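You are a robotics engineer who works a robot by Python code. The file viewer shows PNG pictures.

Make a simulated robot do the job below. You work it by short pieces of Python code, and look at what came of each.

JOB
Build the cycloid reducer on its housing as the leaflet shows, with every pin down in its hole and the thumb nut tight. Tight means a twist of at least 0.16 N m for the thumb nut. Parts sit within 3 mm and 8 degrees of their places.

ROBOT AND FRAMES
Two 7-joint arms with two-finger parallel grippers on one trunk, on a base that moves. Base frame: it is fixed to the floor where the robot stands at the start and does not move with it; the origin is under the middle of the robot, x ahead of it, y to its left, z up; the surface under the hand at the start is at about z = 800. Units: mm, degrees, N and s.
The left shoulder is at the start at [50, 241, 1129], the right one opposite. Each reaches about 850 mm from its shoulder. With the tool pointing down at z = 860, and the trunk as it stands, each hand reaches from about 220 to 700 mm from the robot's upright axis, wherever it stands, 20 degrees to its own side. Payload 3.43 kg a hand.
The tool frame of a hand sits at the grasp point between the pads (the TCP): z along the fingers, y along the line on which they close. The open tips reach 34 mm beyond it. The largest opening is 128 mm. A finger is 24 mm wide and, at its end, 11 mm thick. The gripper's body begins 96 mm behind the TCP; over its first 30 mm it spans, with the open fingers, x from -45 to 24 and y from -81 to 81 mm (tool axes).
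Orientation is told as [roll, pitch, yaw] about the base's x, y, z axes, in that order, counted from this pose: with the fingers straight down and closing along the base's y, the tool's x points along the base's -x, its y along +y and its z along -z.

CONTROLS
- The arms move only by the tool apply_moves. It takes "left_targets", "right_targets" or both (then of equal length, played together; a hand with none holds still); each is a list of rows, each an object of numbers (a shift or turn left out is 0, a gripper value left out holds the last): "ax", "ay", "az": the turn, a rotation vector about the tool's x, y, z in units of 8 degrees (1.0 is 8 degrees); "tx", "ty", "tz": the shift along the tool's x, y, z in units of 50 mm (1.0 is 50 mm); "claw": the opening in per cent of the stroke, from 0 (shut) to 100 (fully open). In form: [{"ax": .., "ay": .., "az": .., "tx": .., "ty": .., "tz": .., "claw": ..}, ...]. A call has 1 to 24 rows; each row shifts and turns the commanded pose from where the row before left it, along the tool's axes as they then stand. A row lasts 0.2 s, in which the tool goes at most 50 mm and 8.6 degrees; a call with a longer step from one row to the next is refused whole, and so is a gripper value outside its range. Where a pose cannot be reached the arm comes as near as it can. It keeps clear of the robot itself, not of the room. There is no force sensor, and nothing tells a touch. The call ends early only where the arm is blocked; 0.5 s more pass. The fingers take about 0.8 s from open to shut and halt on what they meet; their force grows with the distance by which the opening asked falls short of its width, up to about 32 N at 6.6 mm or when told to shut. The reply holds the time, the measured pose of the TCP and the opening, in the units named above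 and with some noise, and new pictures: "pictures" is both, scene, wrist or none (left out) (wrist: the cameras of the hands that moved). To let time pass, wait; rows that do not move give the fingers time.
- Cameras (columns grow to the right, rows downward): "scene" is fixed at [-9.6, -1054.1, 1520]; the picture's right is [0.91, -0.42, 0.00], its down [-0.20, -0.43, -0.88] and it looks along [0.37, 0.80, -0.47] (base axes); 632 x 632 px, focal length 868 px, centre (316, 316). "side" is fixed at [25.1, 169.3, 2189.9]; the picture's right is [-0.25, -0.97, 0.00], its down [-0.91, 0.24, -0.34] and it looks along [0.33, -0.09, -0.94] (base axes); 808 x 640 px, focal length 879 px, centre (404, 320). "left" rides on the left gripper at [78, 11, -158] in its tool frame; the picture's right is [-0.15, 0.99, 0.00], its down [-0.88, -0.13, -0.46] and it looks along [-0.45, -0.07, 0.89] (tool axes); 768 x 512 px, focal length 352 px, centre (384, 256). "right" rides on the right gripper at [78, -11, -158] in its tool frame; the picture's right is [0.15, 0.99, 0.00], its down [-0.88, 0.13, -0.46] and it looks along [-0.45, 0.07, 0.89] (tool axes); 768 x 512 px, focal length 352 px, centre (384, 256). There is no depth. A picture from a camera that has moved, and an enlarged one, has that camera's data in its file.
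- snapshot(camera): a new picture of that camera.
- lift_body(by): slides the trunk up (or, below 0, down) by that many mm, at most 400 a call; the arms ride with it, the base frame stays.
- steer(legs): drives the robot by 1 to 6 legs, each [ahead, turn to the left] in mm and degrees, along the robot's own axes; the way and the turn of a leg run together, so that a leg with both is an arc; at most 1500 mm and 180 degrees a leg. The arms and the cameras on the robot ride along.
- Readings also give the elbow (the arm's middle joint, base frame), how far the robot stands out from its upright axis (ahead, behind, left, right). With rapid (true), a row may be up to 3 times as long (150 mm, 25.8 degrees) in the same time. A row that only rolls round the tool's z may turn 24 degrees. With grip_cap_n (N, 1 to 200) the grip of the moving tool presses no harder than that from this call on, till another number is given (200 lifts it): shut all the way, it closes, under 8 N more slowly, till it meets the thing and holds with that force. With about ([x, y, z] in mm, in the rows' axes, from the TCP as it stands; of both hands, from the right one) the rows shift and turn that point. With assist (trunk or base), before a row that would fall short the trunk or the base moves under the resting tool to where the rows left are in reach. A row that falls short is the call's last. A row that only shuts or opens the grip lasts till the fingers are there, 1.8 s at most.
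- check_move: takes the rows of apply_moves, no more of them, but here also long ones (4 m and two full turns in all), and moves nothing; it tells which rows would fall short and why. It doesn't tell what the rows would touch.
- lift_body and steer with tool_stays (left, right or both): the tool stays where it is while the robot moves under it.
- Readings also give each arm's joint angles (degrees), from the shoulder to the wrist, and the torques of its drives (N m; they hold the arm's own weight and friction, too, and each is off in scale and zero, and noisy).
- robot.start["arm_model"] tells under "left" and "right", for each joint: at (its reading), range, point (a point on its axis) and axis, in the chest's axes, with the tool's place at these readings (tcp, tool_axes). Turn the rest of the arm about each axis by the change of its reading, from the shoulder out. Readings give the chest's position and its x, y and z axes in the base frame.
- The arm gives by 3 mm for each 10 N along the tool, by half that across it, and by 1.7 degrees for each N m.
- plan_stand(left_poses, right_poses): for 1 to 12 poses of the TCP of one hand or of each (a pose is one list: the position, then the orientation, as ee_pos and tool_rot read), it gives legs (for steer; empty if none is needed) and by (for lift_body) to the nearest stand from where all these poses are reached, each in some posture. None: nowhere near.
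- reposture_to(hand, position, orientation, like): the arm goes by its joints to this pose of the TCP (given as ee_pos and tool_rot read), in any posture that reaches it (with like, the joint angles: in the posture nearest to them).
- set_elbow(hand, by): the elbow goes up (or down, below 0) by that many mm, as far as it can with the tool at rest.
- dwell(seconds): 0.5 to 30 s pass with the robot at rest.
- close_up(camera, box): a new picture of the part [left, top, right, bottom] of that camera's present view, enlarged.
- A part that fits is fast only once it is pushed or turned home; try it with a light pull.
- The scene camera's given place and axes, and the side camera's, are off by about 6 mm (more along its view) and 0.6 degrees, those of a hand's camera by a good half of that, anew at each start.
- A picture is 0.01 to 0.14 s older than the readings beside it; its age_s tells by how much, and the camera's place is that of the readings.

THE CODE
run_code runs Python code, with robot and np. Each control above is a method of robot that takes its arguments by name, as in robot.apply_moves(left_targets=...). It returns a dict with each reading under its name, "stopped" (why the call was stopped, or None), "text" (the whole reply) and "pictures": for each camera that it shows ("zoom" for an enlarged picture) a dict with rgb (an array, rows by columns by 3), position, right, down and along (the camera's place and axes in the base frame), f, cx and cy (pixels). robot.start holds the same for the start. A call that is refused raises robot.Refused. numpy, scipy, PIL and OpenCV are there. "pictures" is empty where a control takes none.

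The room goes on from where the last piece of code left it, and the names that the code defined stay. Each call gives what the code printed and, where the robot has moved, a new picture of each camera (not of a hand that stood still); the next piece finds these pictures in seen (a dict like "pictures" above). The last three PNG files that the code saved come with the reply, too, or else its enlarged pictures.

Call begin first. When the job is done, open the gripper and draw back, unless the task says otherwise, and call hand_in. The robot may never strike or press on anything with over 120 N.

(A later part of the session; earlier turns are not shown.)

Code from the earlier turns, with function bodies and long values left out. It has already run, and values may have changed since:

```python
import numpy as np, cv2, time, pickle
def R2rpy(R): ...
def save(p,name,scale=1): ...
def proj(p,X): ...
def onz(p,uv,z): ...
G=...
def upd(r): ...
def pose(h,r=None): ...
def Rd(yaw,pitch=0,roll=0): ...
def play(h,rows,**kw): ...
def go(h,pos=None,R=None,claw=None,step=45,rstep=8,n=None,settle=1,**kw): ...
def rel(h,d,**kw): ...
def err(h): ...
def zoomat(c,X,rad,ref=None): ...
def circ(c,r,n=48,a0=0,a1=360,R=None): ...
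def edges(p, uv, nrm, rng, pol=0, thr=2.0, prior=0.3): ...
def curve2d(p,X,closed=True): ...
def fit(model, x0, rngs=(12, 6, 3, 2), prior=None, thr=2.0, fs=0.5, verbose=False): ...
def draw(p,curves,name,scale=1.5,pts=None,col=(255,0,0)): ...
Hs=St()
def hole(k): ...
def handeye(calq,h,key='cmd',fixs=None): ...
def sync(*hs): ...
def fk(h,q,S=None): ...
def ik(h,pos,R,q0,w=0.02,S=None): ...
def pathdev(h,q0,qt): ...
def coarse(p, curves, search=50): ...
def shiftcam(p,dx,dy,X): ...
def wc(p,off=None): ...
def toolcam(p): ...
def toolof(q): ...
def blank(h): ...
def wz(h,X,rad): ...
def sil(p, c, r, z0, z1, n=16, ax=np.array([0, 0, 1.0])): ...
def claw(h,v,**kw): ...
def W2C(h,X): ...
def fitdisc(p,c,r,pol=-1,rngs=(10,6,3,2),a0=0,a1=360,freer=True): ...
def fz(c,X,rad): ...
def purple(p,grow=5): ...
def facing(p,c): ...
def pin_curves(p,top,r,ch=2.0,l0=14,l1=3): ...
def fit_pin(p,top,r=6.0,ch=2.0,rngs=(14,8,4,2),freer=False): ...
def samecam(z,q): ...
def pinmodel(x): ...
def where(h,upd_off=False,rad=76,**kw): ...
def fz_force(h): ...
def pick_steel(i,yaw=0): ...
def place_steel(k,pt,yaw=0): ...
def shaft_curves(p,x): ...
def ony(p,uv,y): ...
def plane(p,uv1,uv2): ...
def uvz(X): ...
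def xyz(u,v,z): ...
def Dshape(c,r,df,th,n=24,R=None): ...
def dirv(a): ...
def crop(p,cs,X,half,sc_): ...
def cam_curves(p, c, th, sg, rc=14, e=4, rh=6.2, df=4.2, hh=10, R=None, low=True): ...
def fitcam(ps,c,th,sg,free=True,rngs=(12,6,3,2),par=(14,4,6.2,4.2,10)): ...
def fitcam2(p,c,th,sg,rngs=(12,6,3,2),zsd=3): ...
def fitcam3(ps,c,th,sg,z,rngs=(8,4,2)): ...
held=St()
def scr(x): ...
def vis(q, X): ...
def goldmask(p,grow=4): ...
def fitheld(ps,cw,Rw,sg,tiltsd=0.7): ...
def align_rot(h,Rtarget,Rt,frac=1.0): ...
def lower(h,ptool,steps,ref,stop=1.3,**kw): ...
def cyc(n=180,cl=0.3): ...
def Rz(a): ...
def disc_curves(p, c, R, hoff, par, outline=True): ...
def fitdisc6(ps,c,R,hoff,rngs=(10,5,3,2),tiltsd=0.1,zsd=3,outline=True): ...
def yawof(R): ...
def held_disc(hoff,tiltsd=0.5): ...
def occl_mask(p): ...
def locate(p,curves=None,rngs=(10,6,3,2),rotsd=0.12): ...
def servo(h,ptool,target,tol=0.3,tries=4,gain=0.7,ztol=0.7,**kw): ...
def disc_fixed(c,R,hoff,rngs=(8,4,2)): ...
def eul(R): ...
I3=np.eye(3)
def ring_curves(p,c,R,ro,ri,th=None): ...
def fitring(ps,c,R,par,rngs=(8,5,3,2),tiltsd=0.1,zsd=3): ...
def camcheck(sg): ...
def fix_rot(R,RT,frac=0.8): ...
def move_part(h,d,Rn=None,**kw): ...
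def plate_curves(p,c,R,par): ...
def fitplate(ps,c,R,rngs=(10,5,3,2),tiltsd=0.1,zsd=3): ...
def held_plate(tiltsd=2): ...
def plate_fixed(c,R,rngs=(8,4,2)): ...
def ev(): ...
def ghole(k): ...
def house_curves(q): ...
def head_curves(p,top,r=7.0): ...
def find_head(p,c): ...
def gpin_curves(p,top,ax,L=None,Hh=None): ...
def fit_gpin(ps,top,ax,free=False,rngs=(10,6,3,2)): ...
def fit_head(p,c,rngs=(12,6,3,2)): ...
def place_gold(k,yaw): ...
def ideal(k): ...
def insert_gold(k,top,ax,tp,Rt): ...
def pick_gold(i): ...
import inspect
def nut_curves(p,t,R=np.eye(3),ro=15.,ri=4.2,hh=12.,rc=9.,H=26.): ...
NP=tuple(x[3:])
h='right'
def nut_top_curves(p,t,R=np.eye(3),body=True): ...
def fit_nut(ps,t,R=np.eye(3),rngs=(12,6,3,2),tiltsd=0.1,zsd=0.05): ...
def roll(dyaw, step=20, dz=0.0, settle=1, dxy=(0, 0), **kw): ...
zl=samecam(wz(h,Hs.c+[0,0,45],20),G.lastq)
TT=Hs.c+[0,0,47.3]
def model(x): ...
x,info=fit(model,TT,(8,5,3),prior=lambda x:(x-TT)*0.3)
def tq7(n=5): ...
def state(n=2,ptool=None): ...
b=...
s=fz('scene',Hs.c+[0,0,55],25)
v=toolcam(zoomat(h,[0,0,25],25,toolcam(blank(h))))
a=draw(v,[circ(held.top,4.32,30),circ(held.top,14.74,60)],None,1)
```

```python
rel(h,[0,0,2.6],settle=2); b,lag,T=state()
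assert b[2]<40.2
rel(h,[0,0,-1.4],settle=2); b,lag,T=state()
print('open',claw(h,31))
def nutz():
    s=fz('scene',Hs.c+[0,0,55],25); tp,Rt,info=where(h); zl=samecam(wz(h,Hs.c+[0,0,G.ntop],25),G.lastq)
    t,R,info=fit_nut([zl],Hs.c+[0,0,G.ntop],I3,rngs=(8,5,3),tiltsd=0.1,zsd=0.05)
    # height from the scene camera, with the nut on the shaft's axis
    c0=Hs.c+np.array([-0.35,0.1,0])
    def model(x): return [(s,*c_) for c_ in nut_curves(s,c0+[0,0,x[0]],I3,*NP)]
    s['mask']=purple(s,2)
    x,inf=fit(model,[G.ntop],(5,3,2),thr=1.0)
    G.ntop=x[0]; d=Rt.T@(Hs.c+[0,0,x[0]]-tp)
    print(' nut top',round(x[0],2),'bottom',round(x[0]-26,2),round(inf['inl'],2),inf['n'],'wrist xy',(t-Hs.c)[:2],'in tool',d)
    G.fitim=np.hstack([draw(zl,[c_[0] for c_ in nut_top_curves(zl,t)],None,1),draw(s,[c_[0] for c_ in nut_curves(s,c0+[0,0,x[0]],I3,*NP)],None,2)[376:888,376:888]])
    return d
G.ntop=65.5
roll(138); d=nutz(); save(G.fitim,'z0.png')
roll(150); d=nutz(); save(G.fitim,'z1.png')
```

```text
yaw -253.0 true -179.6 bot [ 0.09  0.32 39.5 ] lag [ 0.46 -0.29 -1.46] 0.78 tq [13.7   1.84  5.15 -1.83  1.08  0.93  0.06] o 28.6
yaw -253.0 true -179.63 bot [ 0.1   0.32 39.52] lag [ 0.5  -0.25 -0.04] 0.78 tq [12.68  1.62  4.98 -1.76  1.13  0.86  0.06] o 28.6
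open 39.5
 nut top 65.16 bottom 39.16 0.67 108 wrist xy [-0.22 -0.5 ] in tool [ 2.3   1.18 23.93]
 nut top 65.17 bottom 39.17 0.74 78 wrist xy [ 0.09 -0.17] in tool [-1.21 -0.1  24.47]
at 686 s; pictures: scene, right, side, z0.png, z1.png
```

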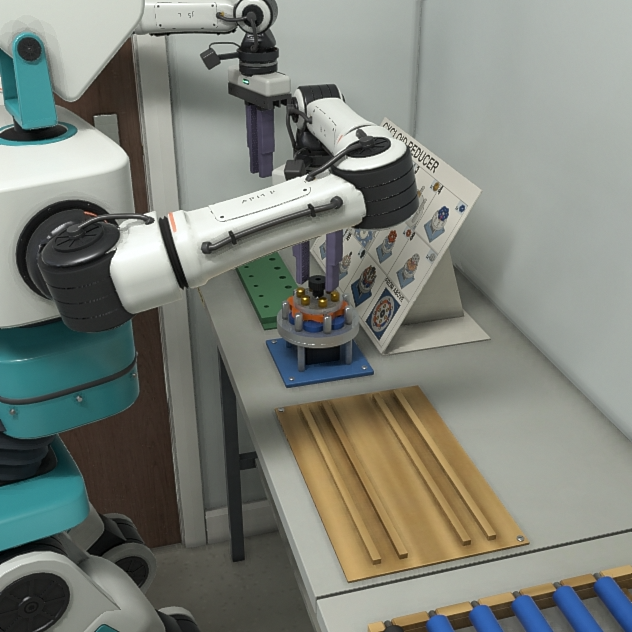

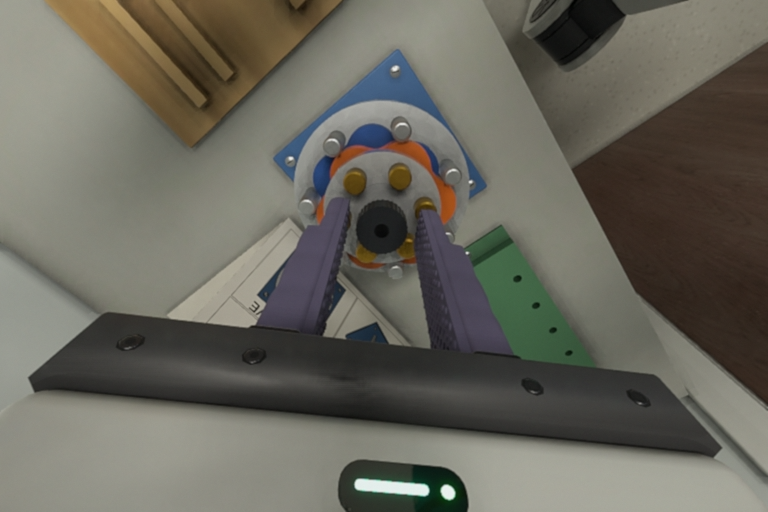

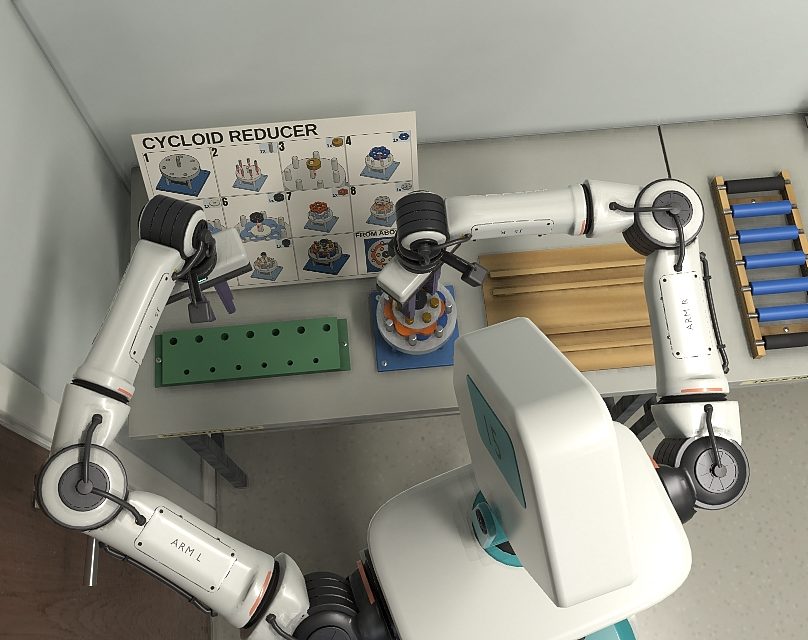

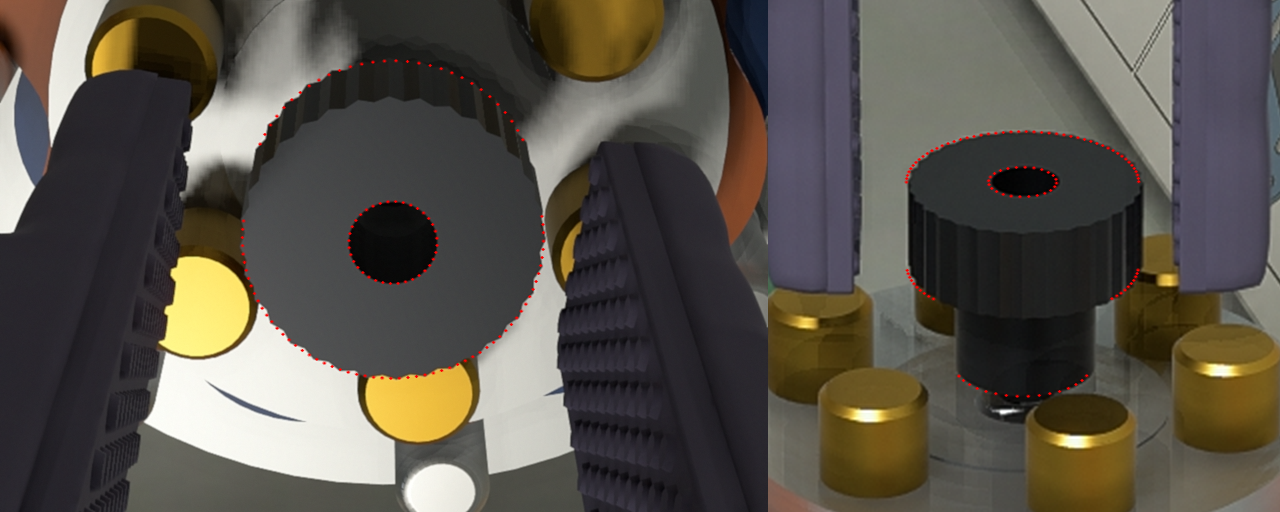

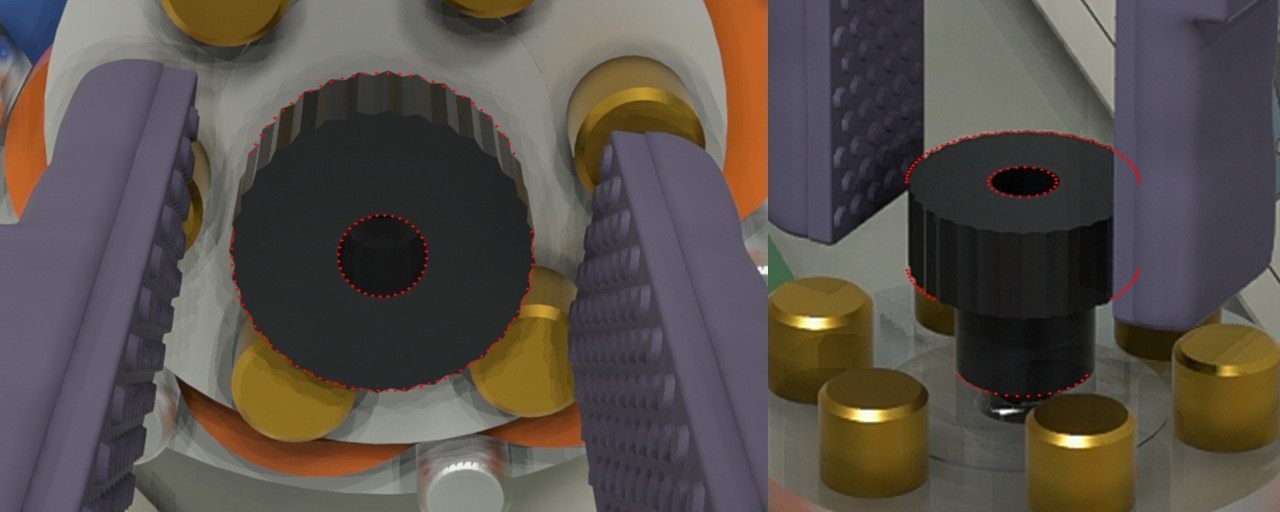

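```python
def regrip(cap,zt=23.0):
    servo(h,np.array([0,0,zt]),Hs.c+[0,0,G.ntop],tol=0.4,tries=4,gain=0.7,ztol=0.5)
    tp,Rt,info=where(h,True)
    held.top=Rt.T@(Hs.c+[0,0,G.ntop]-tp); held.bot=held.top+[0,0,26]
    claw(h,0,grip_cap_n=cap); r=play(h,[{},{},{}]); print(' closed',r['right_opening'])
    assert 27<r['right_opening']<31
def stroke(n=6,dy=48,lim=0.17):
    for i in range(n):
        roll(-dy,step=8,dz=-1.5*dy/360)
        b,lag,T=state(1)
        if abs(T[6])>lim or abs(lag[2])>2.2: return False
    return True
def back():
    claw(h,31); roll(35-G.yaw,step=16,settle=2); return nutz()
regrip(10); ok=stroke(); print(ok)
if ok: back(); regrip(10); ok=stroke(); print(ok)
if ok: back()
save(G.fitim,'z0.png')
```

```text
servo err [ 1.03  0.59 -1.48] 0.75 tilt [ 0.36  0.13 35.03]
  servo err [-0.49  0.14  0.52] 0.74 tilt [ 0.31  0.2  34.91]
  servo err [ 0.6  -0.31 -0.4 ] 0.75 tilt [ 0.31  0.21 34.85]
  servo err [-0.4   0.03  0.55] 0.75 tilt [ 0.33  0.2  34.9 ]
 closed 29.8
yaw -13.0 true -179.58 bot [ 0.03  0.05 38.91] lag [ 0.03 -0.52 -0.06] 0.69 tq [13.85  1.42  5.65 -0.86  0.17 -0.02  0.08] o 29.8
yaw -61.0 true -179.33 bot [ 0.16  0.06 38.8 ] lag [-0.51 -0.56  0.03] 0.63 tq [13.32  0.03  6.37 -0.78  0.74 -0.13  0.  ] o 29.8
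yaw -109.0 true -179.49 bot [ 0.03 -0.07 38.53] lag [-1.03 -0.34 -0.04] 0.7 tq [13.85  1.23  5.71 -1.61  0.18 -0.02 -0.03] o 29.8
yaw -157.0 true -179.52 bot [ 0.03 -0.29 38.44] lag [-1.07 -0.32  0.08] 0.73 tq [14.11  1.08  6.61 -1.79  0.72 -0.06 -0.02] o 29.8
yaw -205.0 true -179.97 bot [-0.06 -0.3  38.35] lag [-0.83 -0.06  0.19] 0.75 tq [14.31  2.74  5.74 -3.2  -0.02 -0.02  0.  ] o 29.8
yaw -253.0 true -179.8 bot [-0.24 -0.15 38.1 ] lag [-0.48 -0.08  0.14] 0.73 tq [16.46  2.1   6.42 -4.22  0.47 -0.05  0.03] o 29.8
True
 nut top 64.21 bottom 38.21 0.79 80 wrist xy [-0.05 -0.32] in tool [-0.09  0.43 23.24]
  servo err [-0.17  0.39 -0.22] 0.73 tilt [ 0.01 -0.14 35.19]
  servo err [ 0.26  0.32 -0.24] 0.73 tilt [ 0.17 -0.02 35.09]
  servo err [-0.83 -0.45 -0.32] 0.7 tilt [ 0.17 -0.03 35.13]
  servo err [ 0.46  0.02 -0.22] 0.72 tilt [ 0.19 -0.06 35.07]
 closed 29.0
yaw -13.0 true -179.82 bot [-0.28 -0.47 37.76] lag [-0.19 -0.18 -0.25] 0.68 tq [13.12  1.25  6.37 -1.14  0.29  0.06 -0.01] o 28.6
yaw -61.0 true -179.17 bot [-0.38 -0.02 37.7 ] lag [ 0.02  0.5  -0.11] 0.64 tq [13.68  1.01  5.97 -1.63  0.18  0.03 -0.04] o 28.6
yaw -109.0 true -179.53 bot [-0.24  0.43 37.31] lag [ 0.09  0.57 -0.29] 0.71 tq [13.02  1.33  5.64 -0.53  0.87  0.45  0.  ] o 28.6
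yaw -157.0 true -179.76 bot [-0.04  0.2  37.32] lag [ 0.59  0.07 -0.08] 0.73 tq [13.81  1.37  5.62 -1.38  0.74  0.61  0.05] o 28.6
yaw -205.0 true -179.77 bot [ 0.14  0.2  37.37] lag [ 0.6  -0.28  0.16] 0.76 tq [13.79  1.28  5.99 -2.19  0.8   0.07 -0.01] o 28.6
yaw -253.0 true -179.62 bot [ 0.26  0.02 37.11] lag [ 0.51 -0.51  0.1 ] 0.76 tq [13.67  1.25  5.64 -2.5   0.86 -0.03  0.  ] o 28.6
True
 nut top 63.2 bottom 37.2 0.78 77 wrist xy [-0.02 -0.22] in tool [-0.54 -0.54 23.83]
at 731 s; pictures: scene, side, z0.png
```

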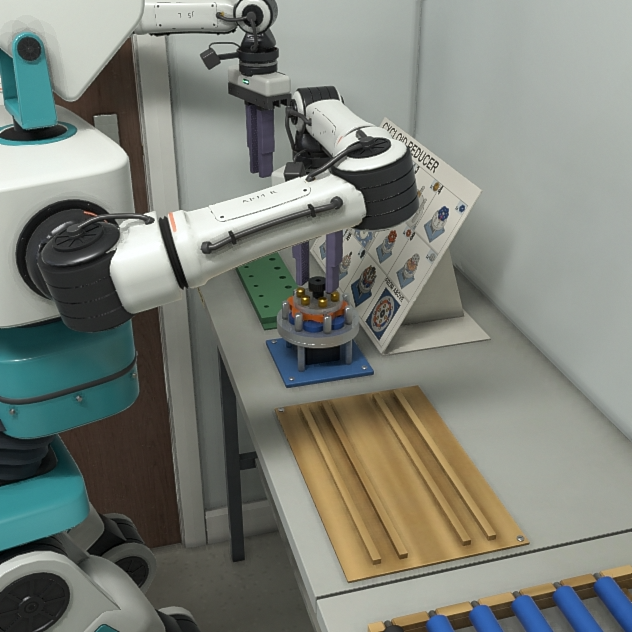

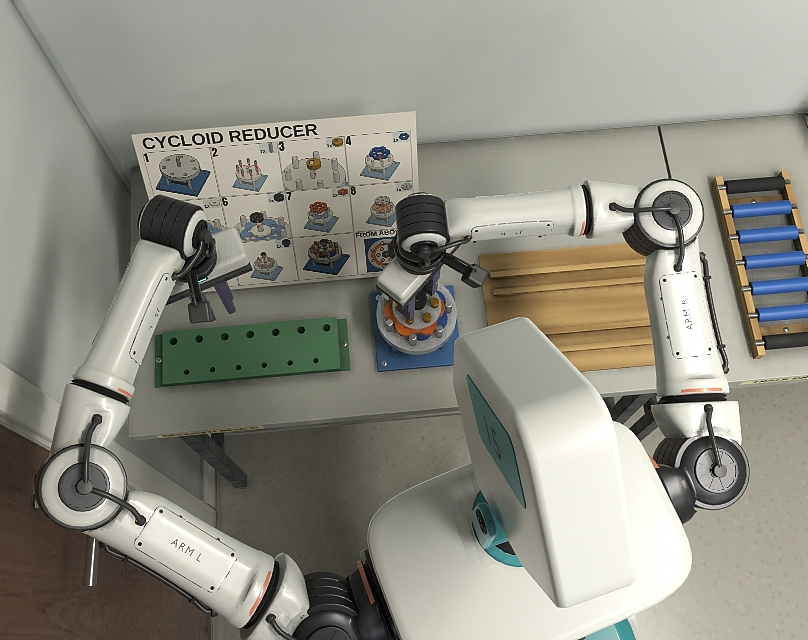

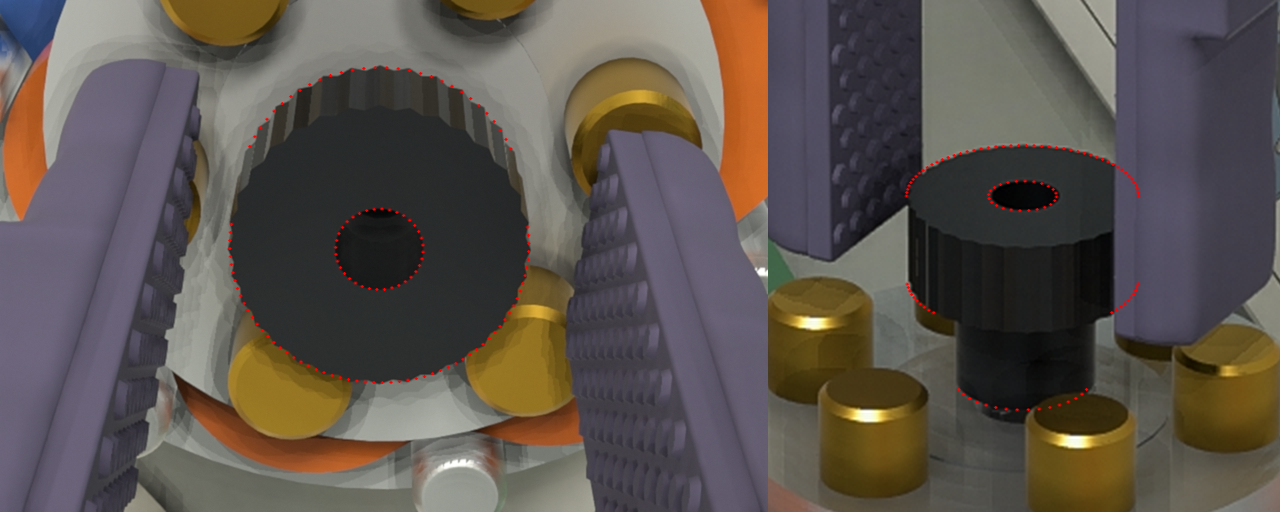

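```python
def stroke(n=6,dy=48,lim=0.14):
    for i in range(n):
        roll(-dy,step=8,dz=-1.25*dy/360)
        b,lag,T=state(2)
        if abs(T[6])>lim or abs(lag[2])>2.2: return False
    return True
regrip(10); ok=stroke(); print(ok)
if ok: back(); regrip(10); ok=stroke(9,32); print(ok)
if ok: back()
else: nutz()
save(G.fitim,'z0.png')
```

```text
servo err [ 0.74 -0.13 -0.84] 0.74 tilt [ 0.26 -0.2  35.48]
  servo err [ 0.38  0.07 -0.95] 0.74 tilt [ 0.27 -0.22 35.28]
  servo err [0.39 0.06 0.01] 0.73 tilt [ 0.26 -0.21 35.25]
 closed 29.7
yaw -13.0 true -179.58 bot [ 0.68 -0.56 36.85] lag [ 0.68 -0.36 -0.18] 0.69 tq [13.91  0.9   6.01 -1.3   0.07  0.06 -0.04] o 29.7
yaw -61.0 true -179.33 bot [ 0.17 -0.84 36.81] lag [ 0.43 -0.33 -0.05] 0.63 tq [13.83  1.19  6.43 -1.32  0.1  -0.01 -0.07] o 29.7
yaw -109.0 true -179.79 bot [-0.53 -0.6  36.44] lag [-0.   -0.01 -0.26] 0.71 tq [13.67  0.78  5.67 -1.81  0.03  0.03 -0.08] o 29.7
yaw -157.0 true -179.44 bot [-0.79 -0.25 36.42] lag [ 0.04 -0.12 -0.11] 0.72 tq [13.52  1.56  5.56 -2.14  0.08  0.03 -0.07] o 29.7
yaw -205.0 true 179.96 bot [-0.48  0.35 36.32] lag [ 0.1   0.18 -0.05] 0.73 tq [14.72  2.26  5.68 -3.    0.03  0.07 -0.02] o 29.7
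yaw -253.0 true -179.97 bot [ 0.    0.54 36.04] lag [ 0.46  0.16 -0.16] 0.74 tq [14.35  2.34  5.09 -3.82 -0.14  0.04 -0.08] o 29.7
True
!! off [-1.54  0.26  5.23] [ 0.25 -0.19  0.4 ] None
time: 754.7
left_ee_pos: [518.3, 305.5, 1049.1]
left_tool_rot: [0.0, 0.1, 9.9]
left_opening: 18.3
left_joint angles: [124.5, 38.6, -114.8, 83.3, -63.5, 91.6, -137.7]
left_joint torques: [12.59, -2.52, 5.19, -2.29, -0.05, 0.01, 0.01]
left_elbow: [256.4, 451.4, 1265.6]
right_ee_pos: [492.2, 20.7, 962.3]
right_tool_rot: [0.1, -0.3, 35.4]
right_opening: 39.4
right_joint angles: [102.8, 18.3, -94.0, 92
Traceback (most recent call last):
  File "code102", line 8, in <module>
    if ok: back(); regrip(10); ok=stroke(9,32); print(ok)
           ~~~~^^
  File "code101", line 14, in back
    claw(h,31); roll(35-G.yaw,step=16,settle=2); return nutz()
                ~~~~^^^^^^^^^^^^^^^^^^^^^^^^^^^
  File "code96", line 16, in roll
    print('!! off',e,er,r['stopped']); print(r['text'][:400]); raise RuntimeError('roll fell short')
                                                               ^^^^^^^^^^^^^^^^^^^^^^^^^^^^^^^^^^^^^
RuntimeError: roll fell short
at 755 s; pictures: scene, side, 1612_zoom.png, 1616_zoom.png, 1620_zoom.png
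```

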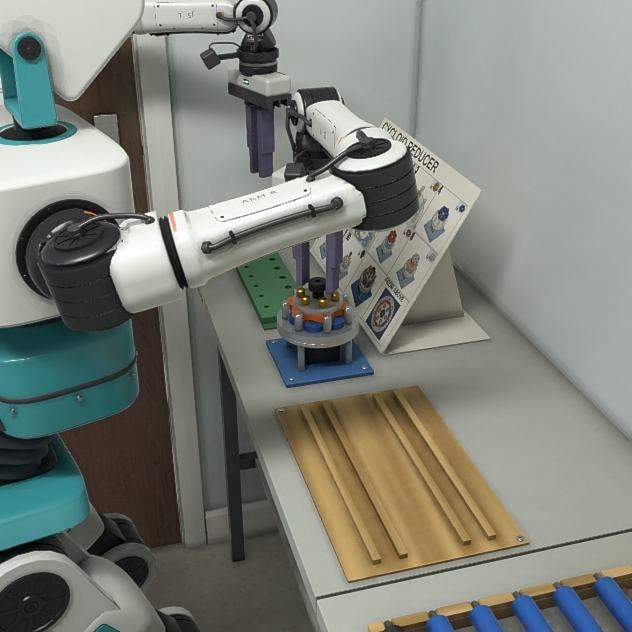

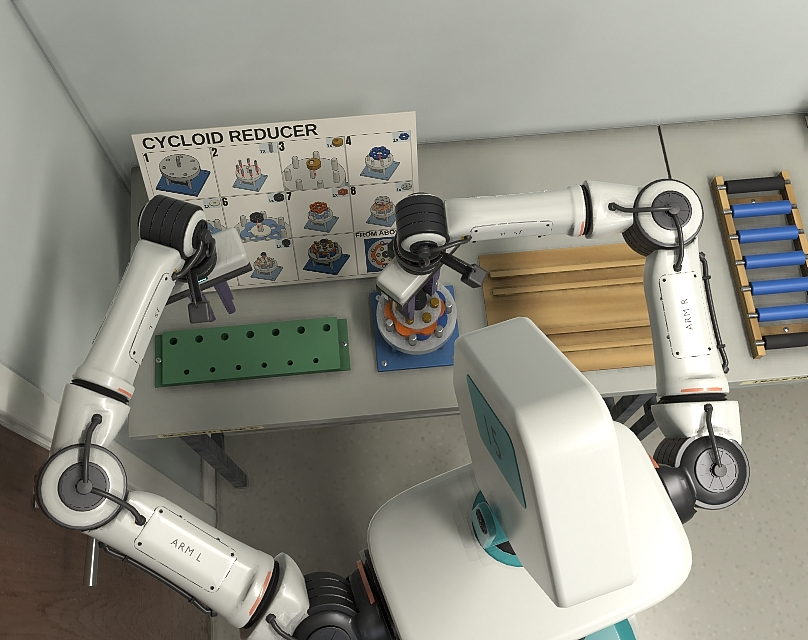

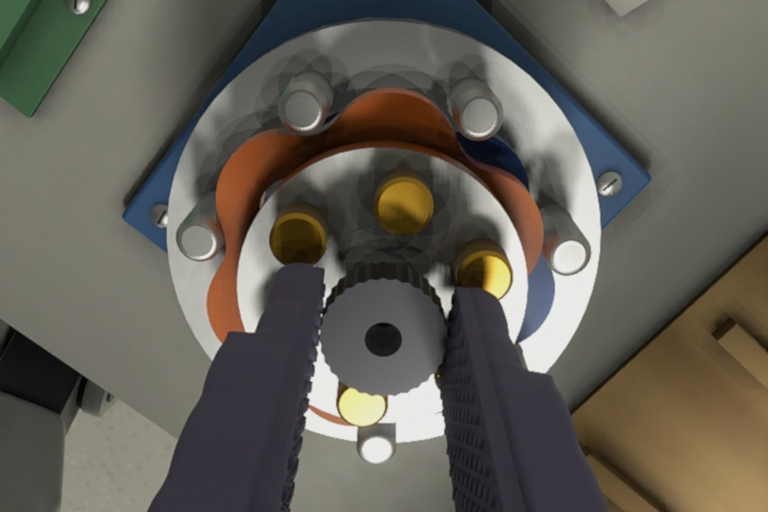

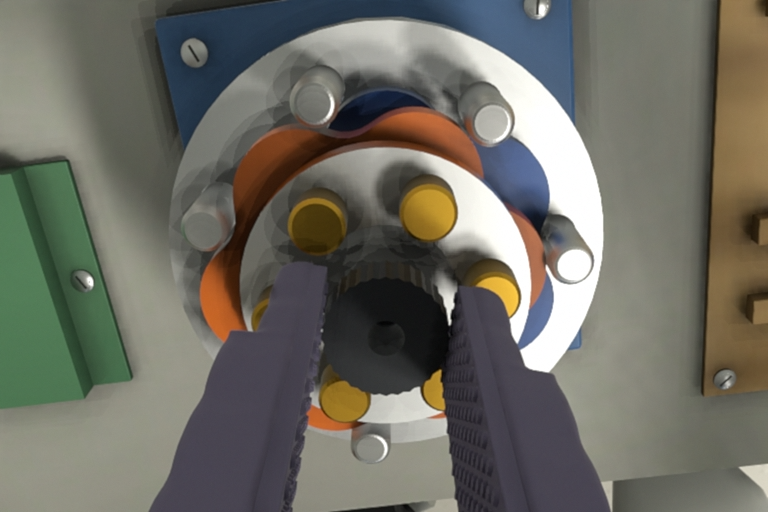

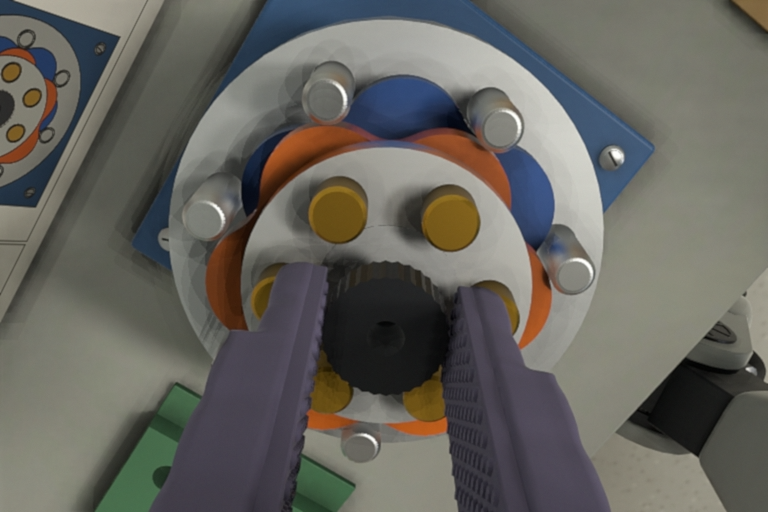

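```python
print(G.S['text']); print(G.cmd[h][0],G.off[h])
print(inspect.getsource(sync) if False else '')
tp,Rt,info=where(h); print('true tcp',tp,'tips over housing',tp[2]-34-Hs.c[2],R2rpy(Rt))
d=nutz(); save(G.fitim,'z0.png')
p0=G.cmd[h][0].copy(); G.cmd[h]=(pose(h)[0],Rd(G.yaw)); tp,Rt,info=where(h,True); print(G.off[h])
rel(h,[0,0,3],settle=3); tp2,Rt,info=where(h); print('moved',tp2-tp,err(h))
```

```text
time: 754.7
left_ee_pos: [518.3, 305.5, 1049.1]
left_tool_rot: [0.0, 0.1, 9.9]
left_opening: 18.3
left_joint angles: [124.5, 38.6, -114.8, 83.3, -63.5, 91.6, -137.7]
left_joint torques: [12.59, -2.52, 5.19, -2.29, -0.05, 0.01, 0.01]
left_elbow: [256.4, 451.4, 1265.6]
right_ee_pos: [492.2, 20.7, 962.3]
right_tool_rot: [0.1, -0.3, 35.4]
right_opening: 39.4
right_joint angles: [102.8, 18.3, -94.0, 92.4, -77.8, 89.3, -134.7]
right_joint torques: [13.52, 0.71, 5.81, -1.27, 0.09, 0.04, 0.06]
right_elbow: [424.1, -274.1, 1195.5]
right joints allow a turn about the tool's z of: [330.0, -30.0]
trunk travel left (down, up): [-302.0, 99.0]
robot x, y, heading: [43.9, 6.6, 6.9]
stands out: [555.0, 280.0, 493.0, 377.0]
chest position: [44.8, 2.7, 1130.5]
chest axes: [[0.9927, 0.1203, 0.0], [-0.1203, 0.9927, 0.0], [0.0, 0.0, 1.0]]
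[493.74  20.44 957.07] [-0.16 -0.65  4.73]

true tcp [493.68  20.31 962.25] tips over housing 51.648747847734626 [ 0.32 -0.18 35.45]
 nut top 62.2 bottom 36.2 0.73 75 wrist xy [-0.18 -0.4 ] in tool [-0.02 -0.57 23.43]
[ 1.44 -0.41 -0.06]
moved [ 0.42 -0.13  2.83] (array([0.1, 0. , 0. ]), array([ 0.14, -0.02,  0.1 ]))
at 756 s; pictures: scene, side, z0.png
```

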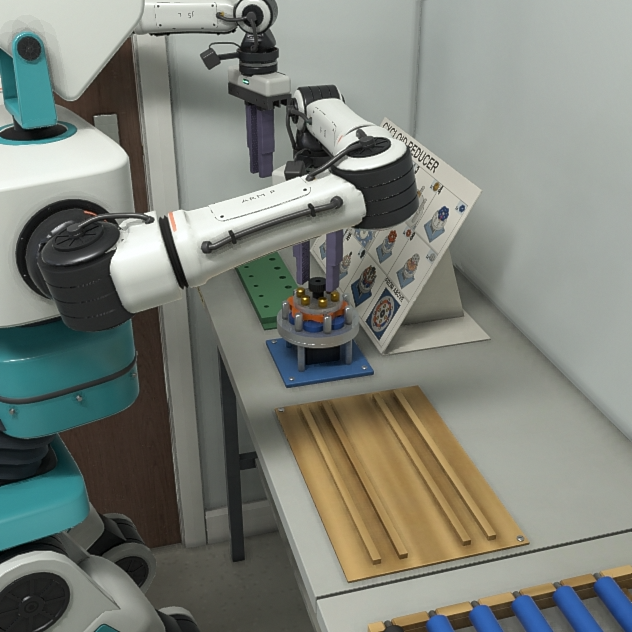

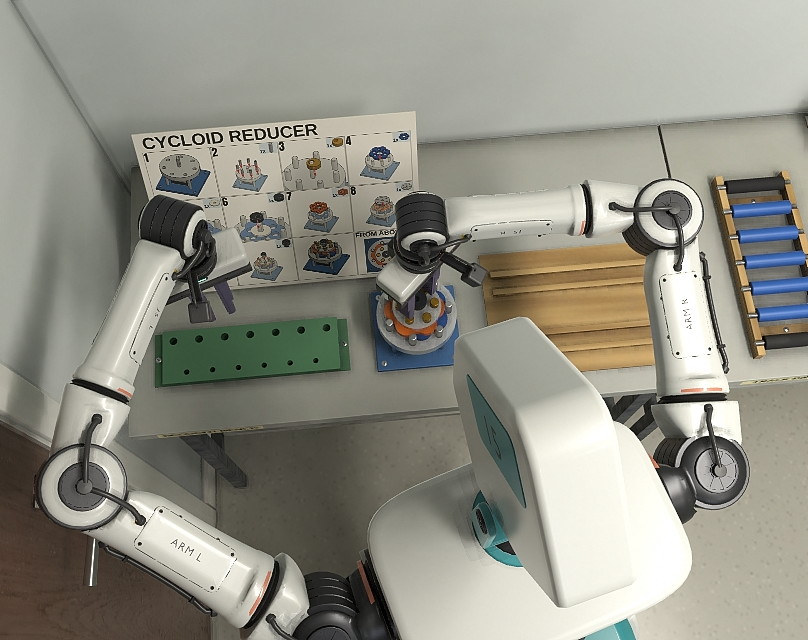

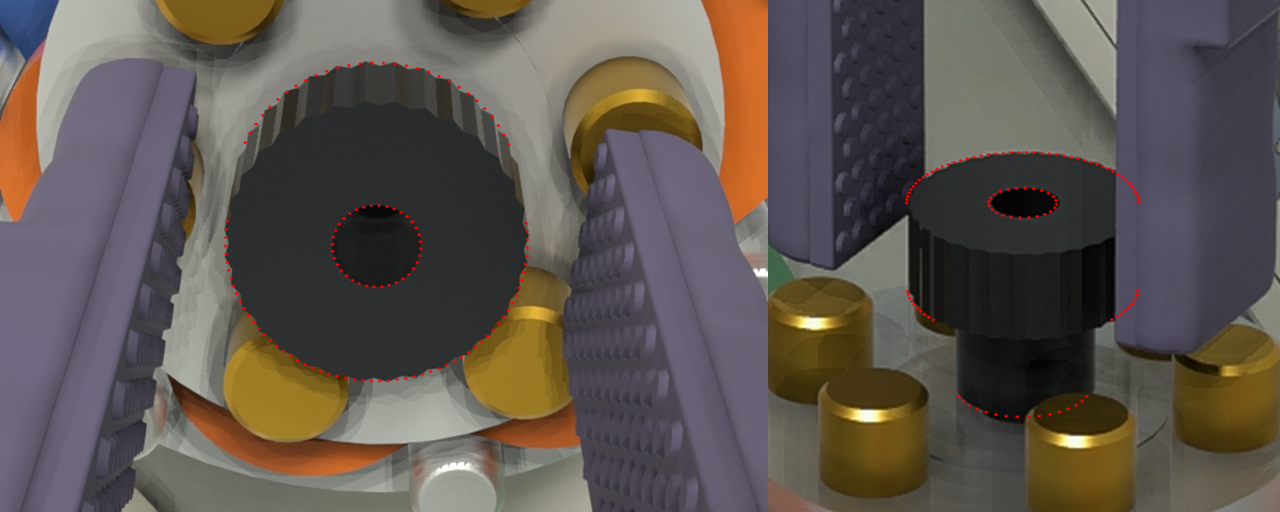

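```python
def back():
    claw(h,31); G.cmd[h]=(pose(h)[0],Rd(G.yaw)); roll(35-G.yaw,step=16,settle=2); G.cmd[h]=(pose(h)[0],Rd(G.yaw)); where(h,True); return nutz()
regrip(10); print('baseline',tq7(4)); ok=stroke(12,24); print(ok)
if ok: back()
else: nutz()
save(G.fitim,'z0.png')
```

```text
servo err [-0.03 -0.3  -3.28] 0.7 tilt [ 0.3  -0.18 35.26]
  servo err [ 0.53  0.53 -0.05] 0.73 tilt [ 0.31 -0.13 35.23]
  servo err [ 0.39  0.6  -0.17] 0.72 tilt [ 0.3  -0.17 35.23]
  servo err [-0.25 -0.2   0.43] 0.71 tilt [ 0.32 -0.15 35.2 ]
 closed 28.9
baseline [14.01  0.82  5.88 -1.15  0.11  0.06  0.  ]
yaw 11.0 true -179.41 bot [ 0.14 -0.21 35.86] lag [ 0.27 -0.32 -0.26] 0.75 tq [13.63  0.29  6.57 -0.43  0.69 -0.26  0.02] o 28.9
yaw -13.0 true -179.66 bot [ 0.16 -0.29 35.68] lag [ 0.22 -0.46 -0.35] 0.68 tq [14.13  0.5   6.76 -1.4   0.11 -0.74  0.03] o 28.9
yaw -37.0 true -179.45 bot [ 0.14 -0.39 35.62] lag [ 0.28 -0.71 -0.33] 0.65 tq [14.63  0.12  7.29 -1.5   0.11 -0.71  0.07] o 28.9
yaw -61.0 true -179.69 bot [-0.01 -0.3  35.84] lag [-0.05 -0.74 -0.03] 0.63 tq [15.09  0.62  7.52 -1.68 -0.03 -0.82  0.04] o 28.8
yaw -85.0 true 179.95 bot [-0.15  0.62 35.68] lag [-0.44  0.18 -0.1 ] 0.69 tq [16.16  2.02  7.72 -2.3   0.01 -0.03 -0.06] o 28.8
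yaw -109.0 true -179.58 bot [-0.03  0.63 35.49] lag [-0.42  0.16 -0.2 ] 0.71 tq [16.3   1.67  7.5  -2.59 -0.1   0.01 -0.06] o 28.8
yaw -133.0 true -179.32 bot [ 0.21  0.48 35.45] lag [-0.17 -0.14 -0.16] 0.66 tq [15.98  1.86  7.56 -2.95 -0.19 -0.02 -0.02] o 28.8
yaw -157.0 true -179.79 bot [ 0.52  0.19 35.59] lag [-0.33 -0.18  0.06] 0.72 tq [16.12  1.74  7.28 -2.97 -0.12 -0.1  -0.07] o 28.8
yaw -181.0 true -179.74 bot [ 0.57  0.01 35.6 ] lag [-0.01 -0.26  0.16] 0.72 tq [15.9   2.19  6.76 -3.74 -0.15 -0.07 -0.05] o 28.8
yaw -205.0 true -179.87 bot [ 0.56 -0.3  35.67] lag [-0.1  -0.33  0.31] 0.73 tq [15.68  2.34  6.79 -3.94 -0.14 -0.62  0.06] o 28.8
yaw -229.0 true -179.77 bot [ 0.47 -0.57 35.8 ] lag [ 0.18 -0.69  0.52] 0.72 tq [15.88  2.51  6.85 -4.38 -0.16 -0.6   0.05] o 28.8
yaw -253.0 true -179.71 bot [ 0.25 -0.81 36.87] lag [-0.13 -0.58  1.67] 0.74 tq [15.29  2.46  5.89 -4.54 -0.17 -0.73  0.12] o 29.4
True
 nut top 61.24 bottom 35.24 0.77 77 wrist xy [-0.16 -0.42] in tool [ 0.32  0.67 23.94]
at 787 s; pictures: scene, right, side, z0.png
```

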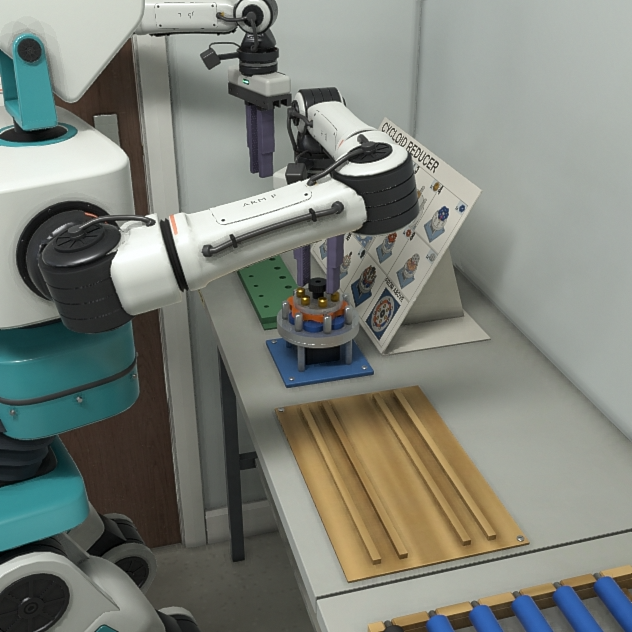

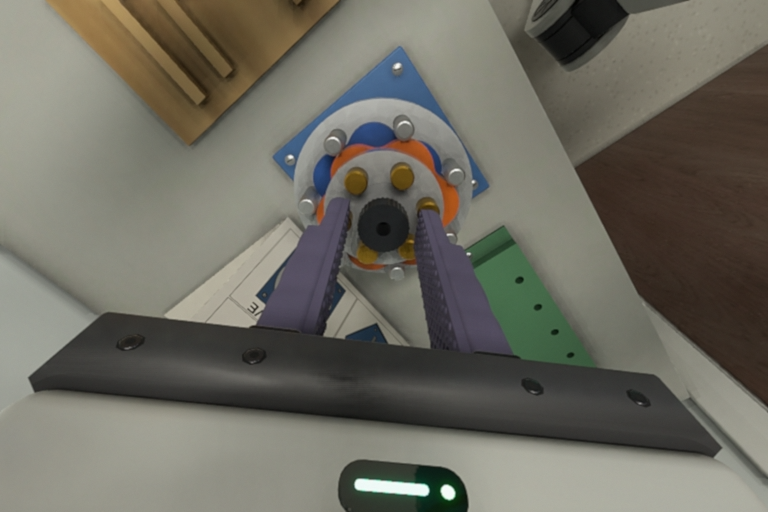

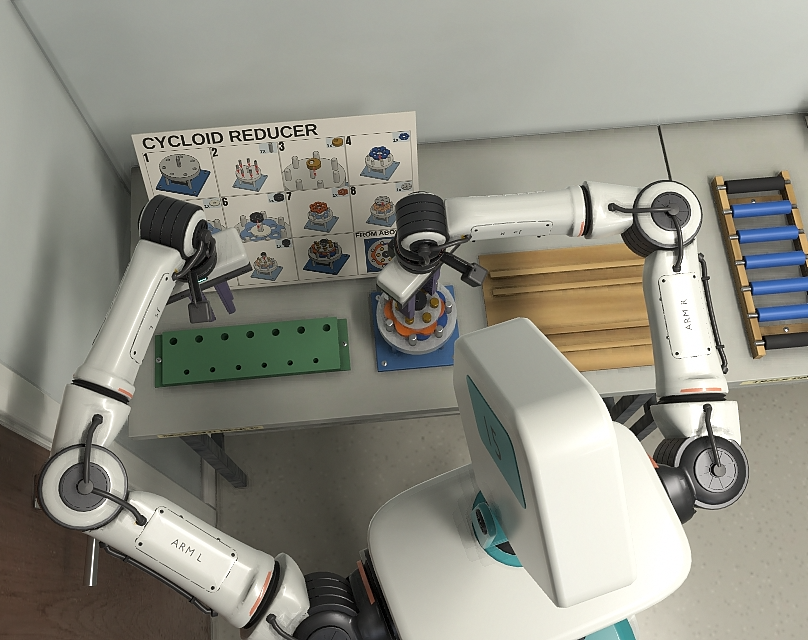

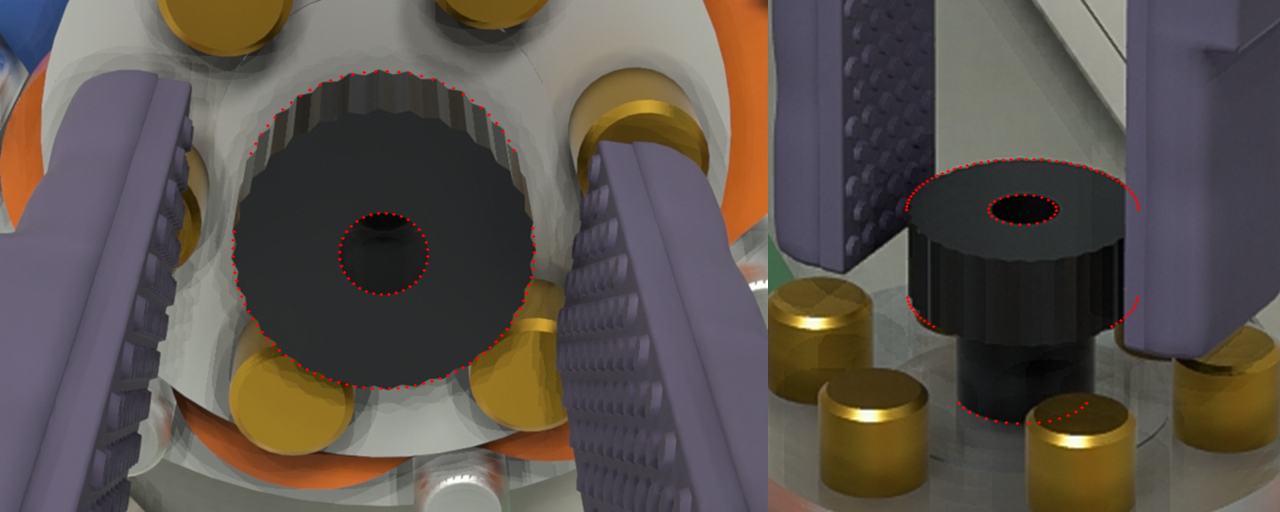

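```python
def knurl(p,t,N=None):
    a=facing(p,t); angs=np.r_[np.arange(a+125,a+235,0.5)]
    X=t+14.74*np.stack([np.cos(np.radians(angs)),np.sin(np.radians(angs)),0*angs],1)
    uv,n=curve2d(p,X,False); c=proj(p,t); n*=np.sign(((uv-c)*n).sum(1))[:,None]
    e,ok,b=edges(p,uv,n,9,0,0.7)
    W=np.array([onz(p,e_,t[2]) for e_ in e])-t; r_=np.hypot(W[:,0],W[:,1]); th=np.arctan2(W[:,1],W[:,0])
    ok&=abs(r_-np.median(r_))<0.8
    out=[]
    for n_ in ([N] if N else range(24,40)):
        A=np.stack([np.ones_like(th),np.cos(th),np.sin(th),np.cos(n_*th),np.sin(n_*th)],1)[ok]
        x=np.linalg.lstsq(A,r_[ok],rcond=None)[0]; out.append((np.hypot(x[3],x[4]),n_,np.degrees(np.arctan2(x[4],x[3]))/n_))
    return max(out)
def phase(N=None):
    tp,Rt,info=where(h); zl=samecam(wz(h,Hs.c+[0,0,G.ntop],22),G.lastq); G.zl=zl
    return knurl(zl,Hs.c+[0,0,G.ntop],N),(yawof(Rt)-180-G.yaw+180)%360-180,tp
print(phase())
print('free baseline',tq7(8))
regrip(20,22.5); print('gripped',tq7(8),phase())
(k0,N,ph0),_,_=phase(); rows=[]
for i in range(10):
    roll(-2,step=2,settle=2); T=tq7(4); (k,_,ph),dy,tp=phase(N)
    print('yaw',G.yaw,'true-cmd',round(dy,2),'T7',round(T[6],3),'knurl',round(ph,2),round(k,2),'tcp',tp-Hs.c,'o',G.S['right_opening'])
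    if T[6]>0.3: break
save(G.zl['rgb'],'z0.png')
```

```text
((np.float64(0.1538665787084719), 32, np.float64(-0.6150785877356693)), np.float64(0.3049391738509257), array([494.76,  19.53, 961.77]))
free baseline [13.93  0.84  6.03 -0.92  0.11  0.05  0.01]
  servo err [-0.57  0.09 -1.45] 0.74 tilt [ 0.32  0.   35.16]
  servo err [-0.7   0.04 -0.  ] 0.76 tilt [ 0.37  0.04 35.09]
  servo err [ 0.28 -0.39  0.13] 0.73 tilt [ 0.33  0.04 35.15]
  servo err [ 0.28 -0.43  0.1 ] 0.72 tilt [ 0.32  0.03 35.15]
 closed 29.2
gripped [13.53 -0.16  6.3  -0.3   0.77 -0.14  0.01] ((np.float64(0.15381138366309266), 32, np.float64(-0.712541429952937)), np.float64(0.096682556541964), array([494.16,  19.72, 960.15]))
yaw 33.0 true-cmd 0.31 T7 0.143 knurl -0.74 0.16 tcp [ 0.05 -0.34 83.64] o 29.2
yaw 31.0 true-cmd 0.34 T7 0.105 knurl -0.92 0.18 tcp [ 0.06 -0.41 83.65] o 29.2
yaw 29.0 true-cmd 0.2 T7 0.078 knurl -0.77 0.21 tcp [-0.01 -0.39 83.55] o 28.7
yaw 27.0 true-cmd 0.57 T7 0.225 knurl -1.42 0.19 tcp [-0.03 -0.42 83.56] o 28.6
yaw 25.0 true-cmd 0.51 T7 0.238 knurl -3.25 0.2 tcp [-0.07 -0.51 83.51] o 28.6
yaw 23.0 true-cmd 0.46 T7 0.235 knurl -4.82 0.18 tcp [-0.12 -0.55 83.57] o 28.6
yaw 21.0 true-cmd 0.55 T7 0.255 knurl 4.8 0.18 tcp [-0.2  -0.52 83.6 ] o 28.6
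yaw 19.0 true-cmd 0.66 T7 0.27 knurl 3.09 0.19 tcp [-0.24 -0.57 83.54] o 28.6
yaw 17.0 true-cmd 0.59 T7 0.285 knurl 1.41 0.2 tcp [-0.25 -0.52 83.6 ] o 28.6
yaw 15.0 true-cmd 0.46 T7 0.29 knurl -0.04 0.19 tcp [-0.07 -0.48 83.57] o 28.6
at 815 s; pictures: scene, right, side, z0.png
```

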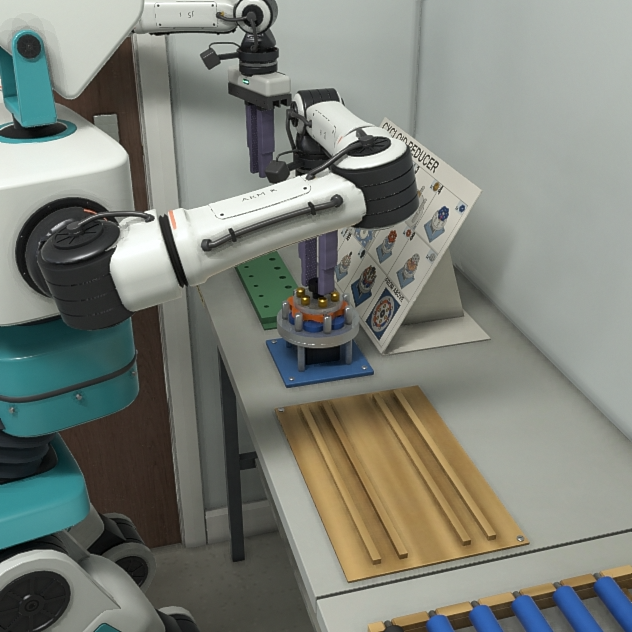

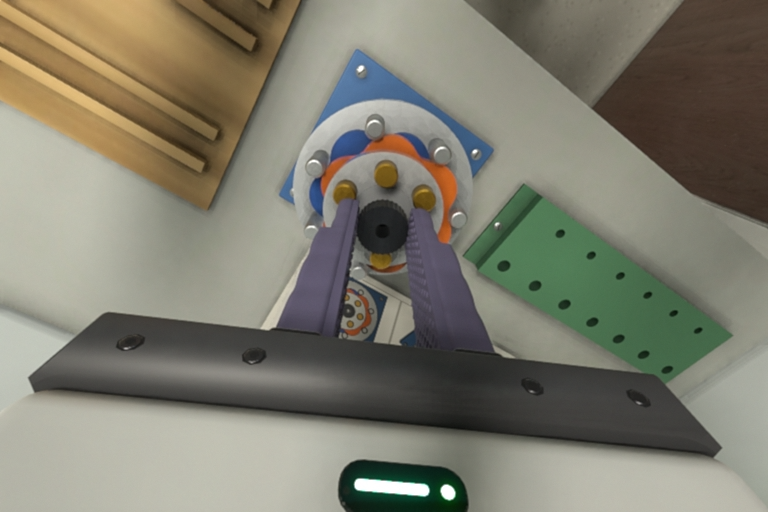

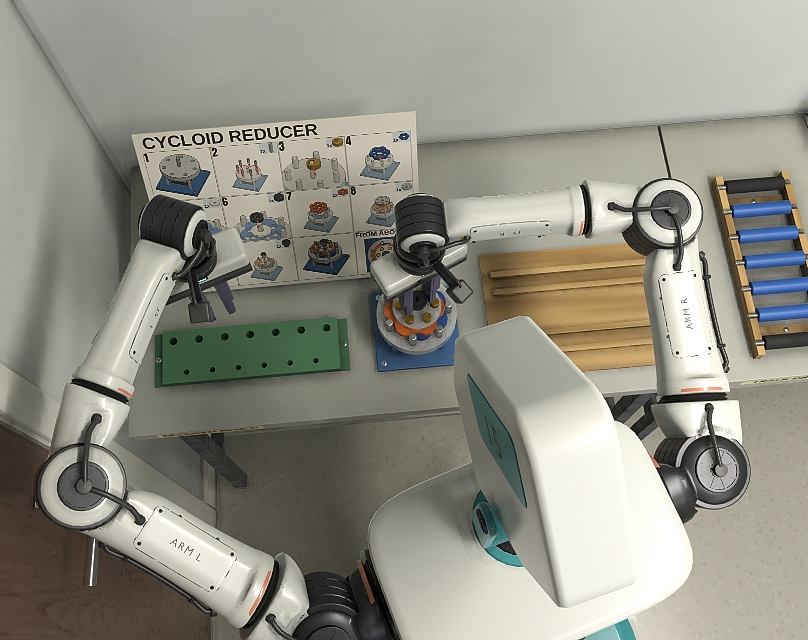

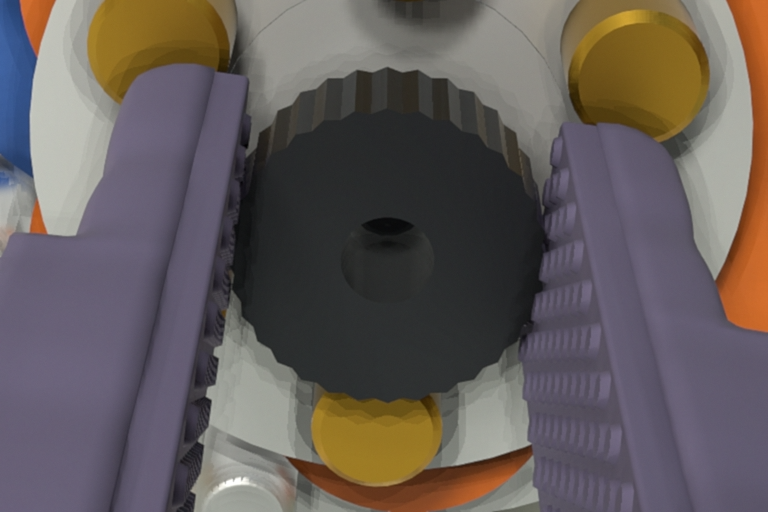

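```python
def heads(ps):
    out=[]
    for k in range(6):
        top=ideal(k)*[1,1,0]+[0,0,Hs.c[2]+45.3]
        def model(x):
            t=np.array([x[0],x[1],top[2]]); o=[]
            for p in ps: o+=[(p,circ(t,6.0,36),True,0)]
            return o
        x,info=fit(model,top[:2],(5,3,2))
        d=x-Hs.c[:2]; d0=top[:2]-Hs.c[:2]
        out.append((k,round(float(np.degrees(np.arctan2(d0[0]*d[1]-d0[1]*d[0],d0@d))),2),round(info['inl'],2),info['n']))
    return out
s=fz('scene',Hs.c+[0,0,35],45); s['mask']=purple(s,2); print(heads([s]))
for i in range(4):
    roll(-2,step=2,settle=2); T=tq7(6); (k,_,ph),dy,tp=phase(N)
    print('yaw',G.yaw,'true-cmd',round(dy,2),'T7',round(T[6],3),'knurl',round(ph,2),round(k,2),'tcp',tp-Hs.c,'o',G.S['right_opening'])
    if T[6]>0.335: break
s=fz('scene',Hs.c+[0,0,35],45); s['mask']=purple(s,2); print(heads([s]))
save(s['rgb'],'z0.png')
```

```text
[(0, -0.32, 0.94, 36), (1, -0.01, 0.9, 29), (2, 0.0, 0, 0), (3, -2.2, 0.75, 8), (4, -0.81, 0.92, 36), (5, -0.85, 0.91, 34)]
yaw 13.0 true-cmd 0.75 T7 0.29 knurl -1.43 0.19 tcp [-0.22 -0.43 83.62] o 28.6
yaw 11.0 true-cmd 0.67 T7 0.293 knurl -3.6 0.19 tcp [-0.19 -0.45 83.58] o 28.6
yaw 9.0 true-cmd 0.71 T7 0.347 knurl -5.27 0.2 tcp [-0.21 -0.45 83.52] o 28.6
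[(0, -0.32, 0.94, 36), (1, -0.03, 0.93, 27), (2, -5.19, 0.88, 8), (3, -1.11, 0.5, 6), (4, -0.82, 0.92, 36), (5, -0.85, 0.91, 35)]
at 822 s; pictures: scene, right, side, z0.png
```

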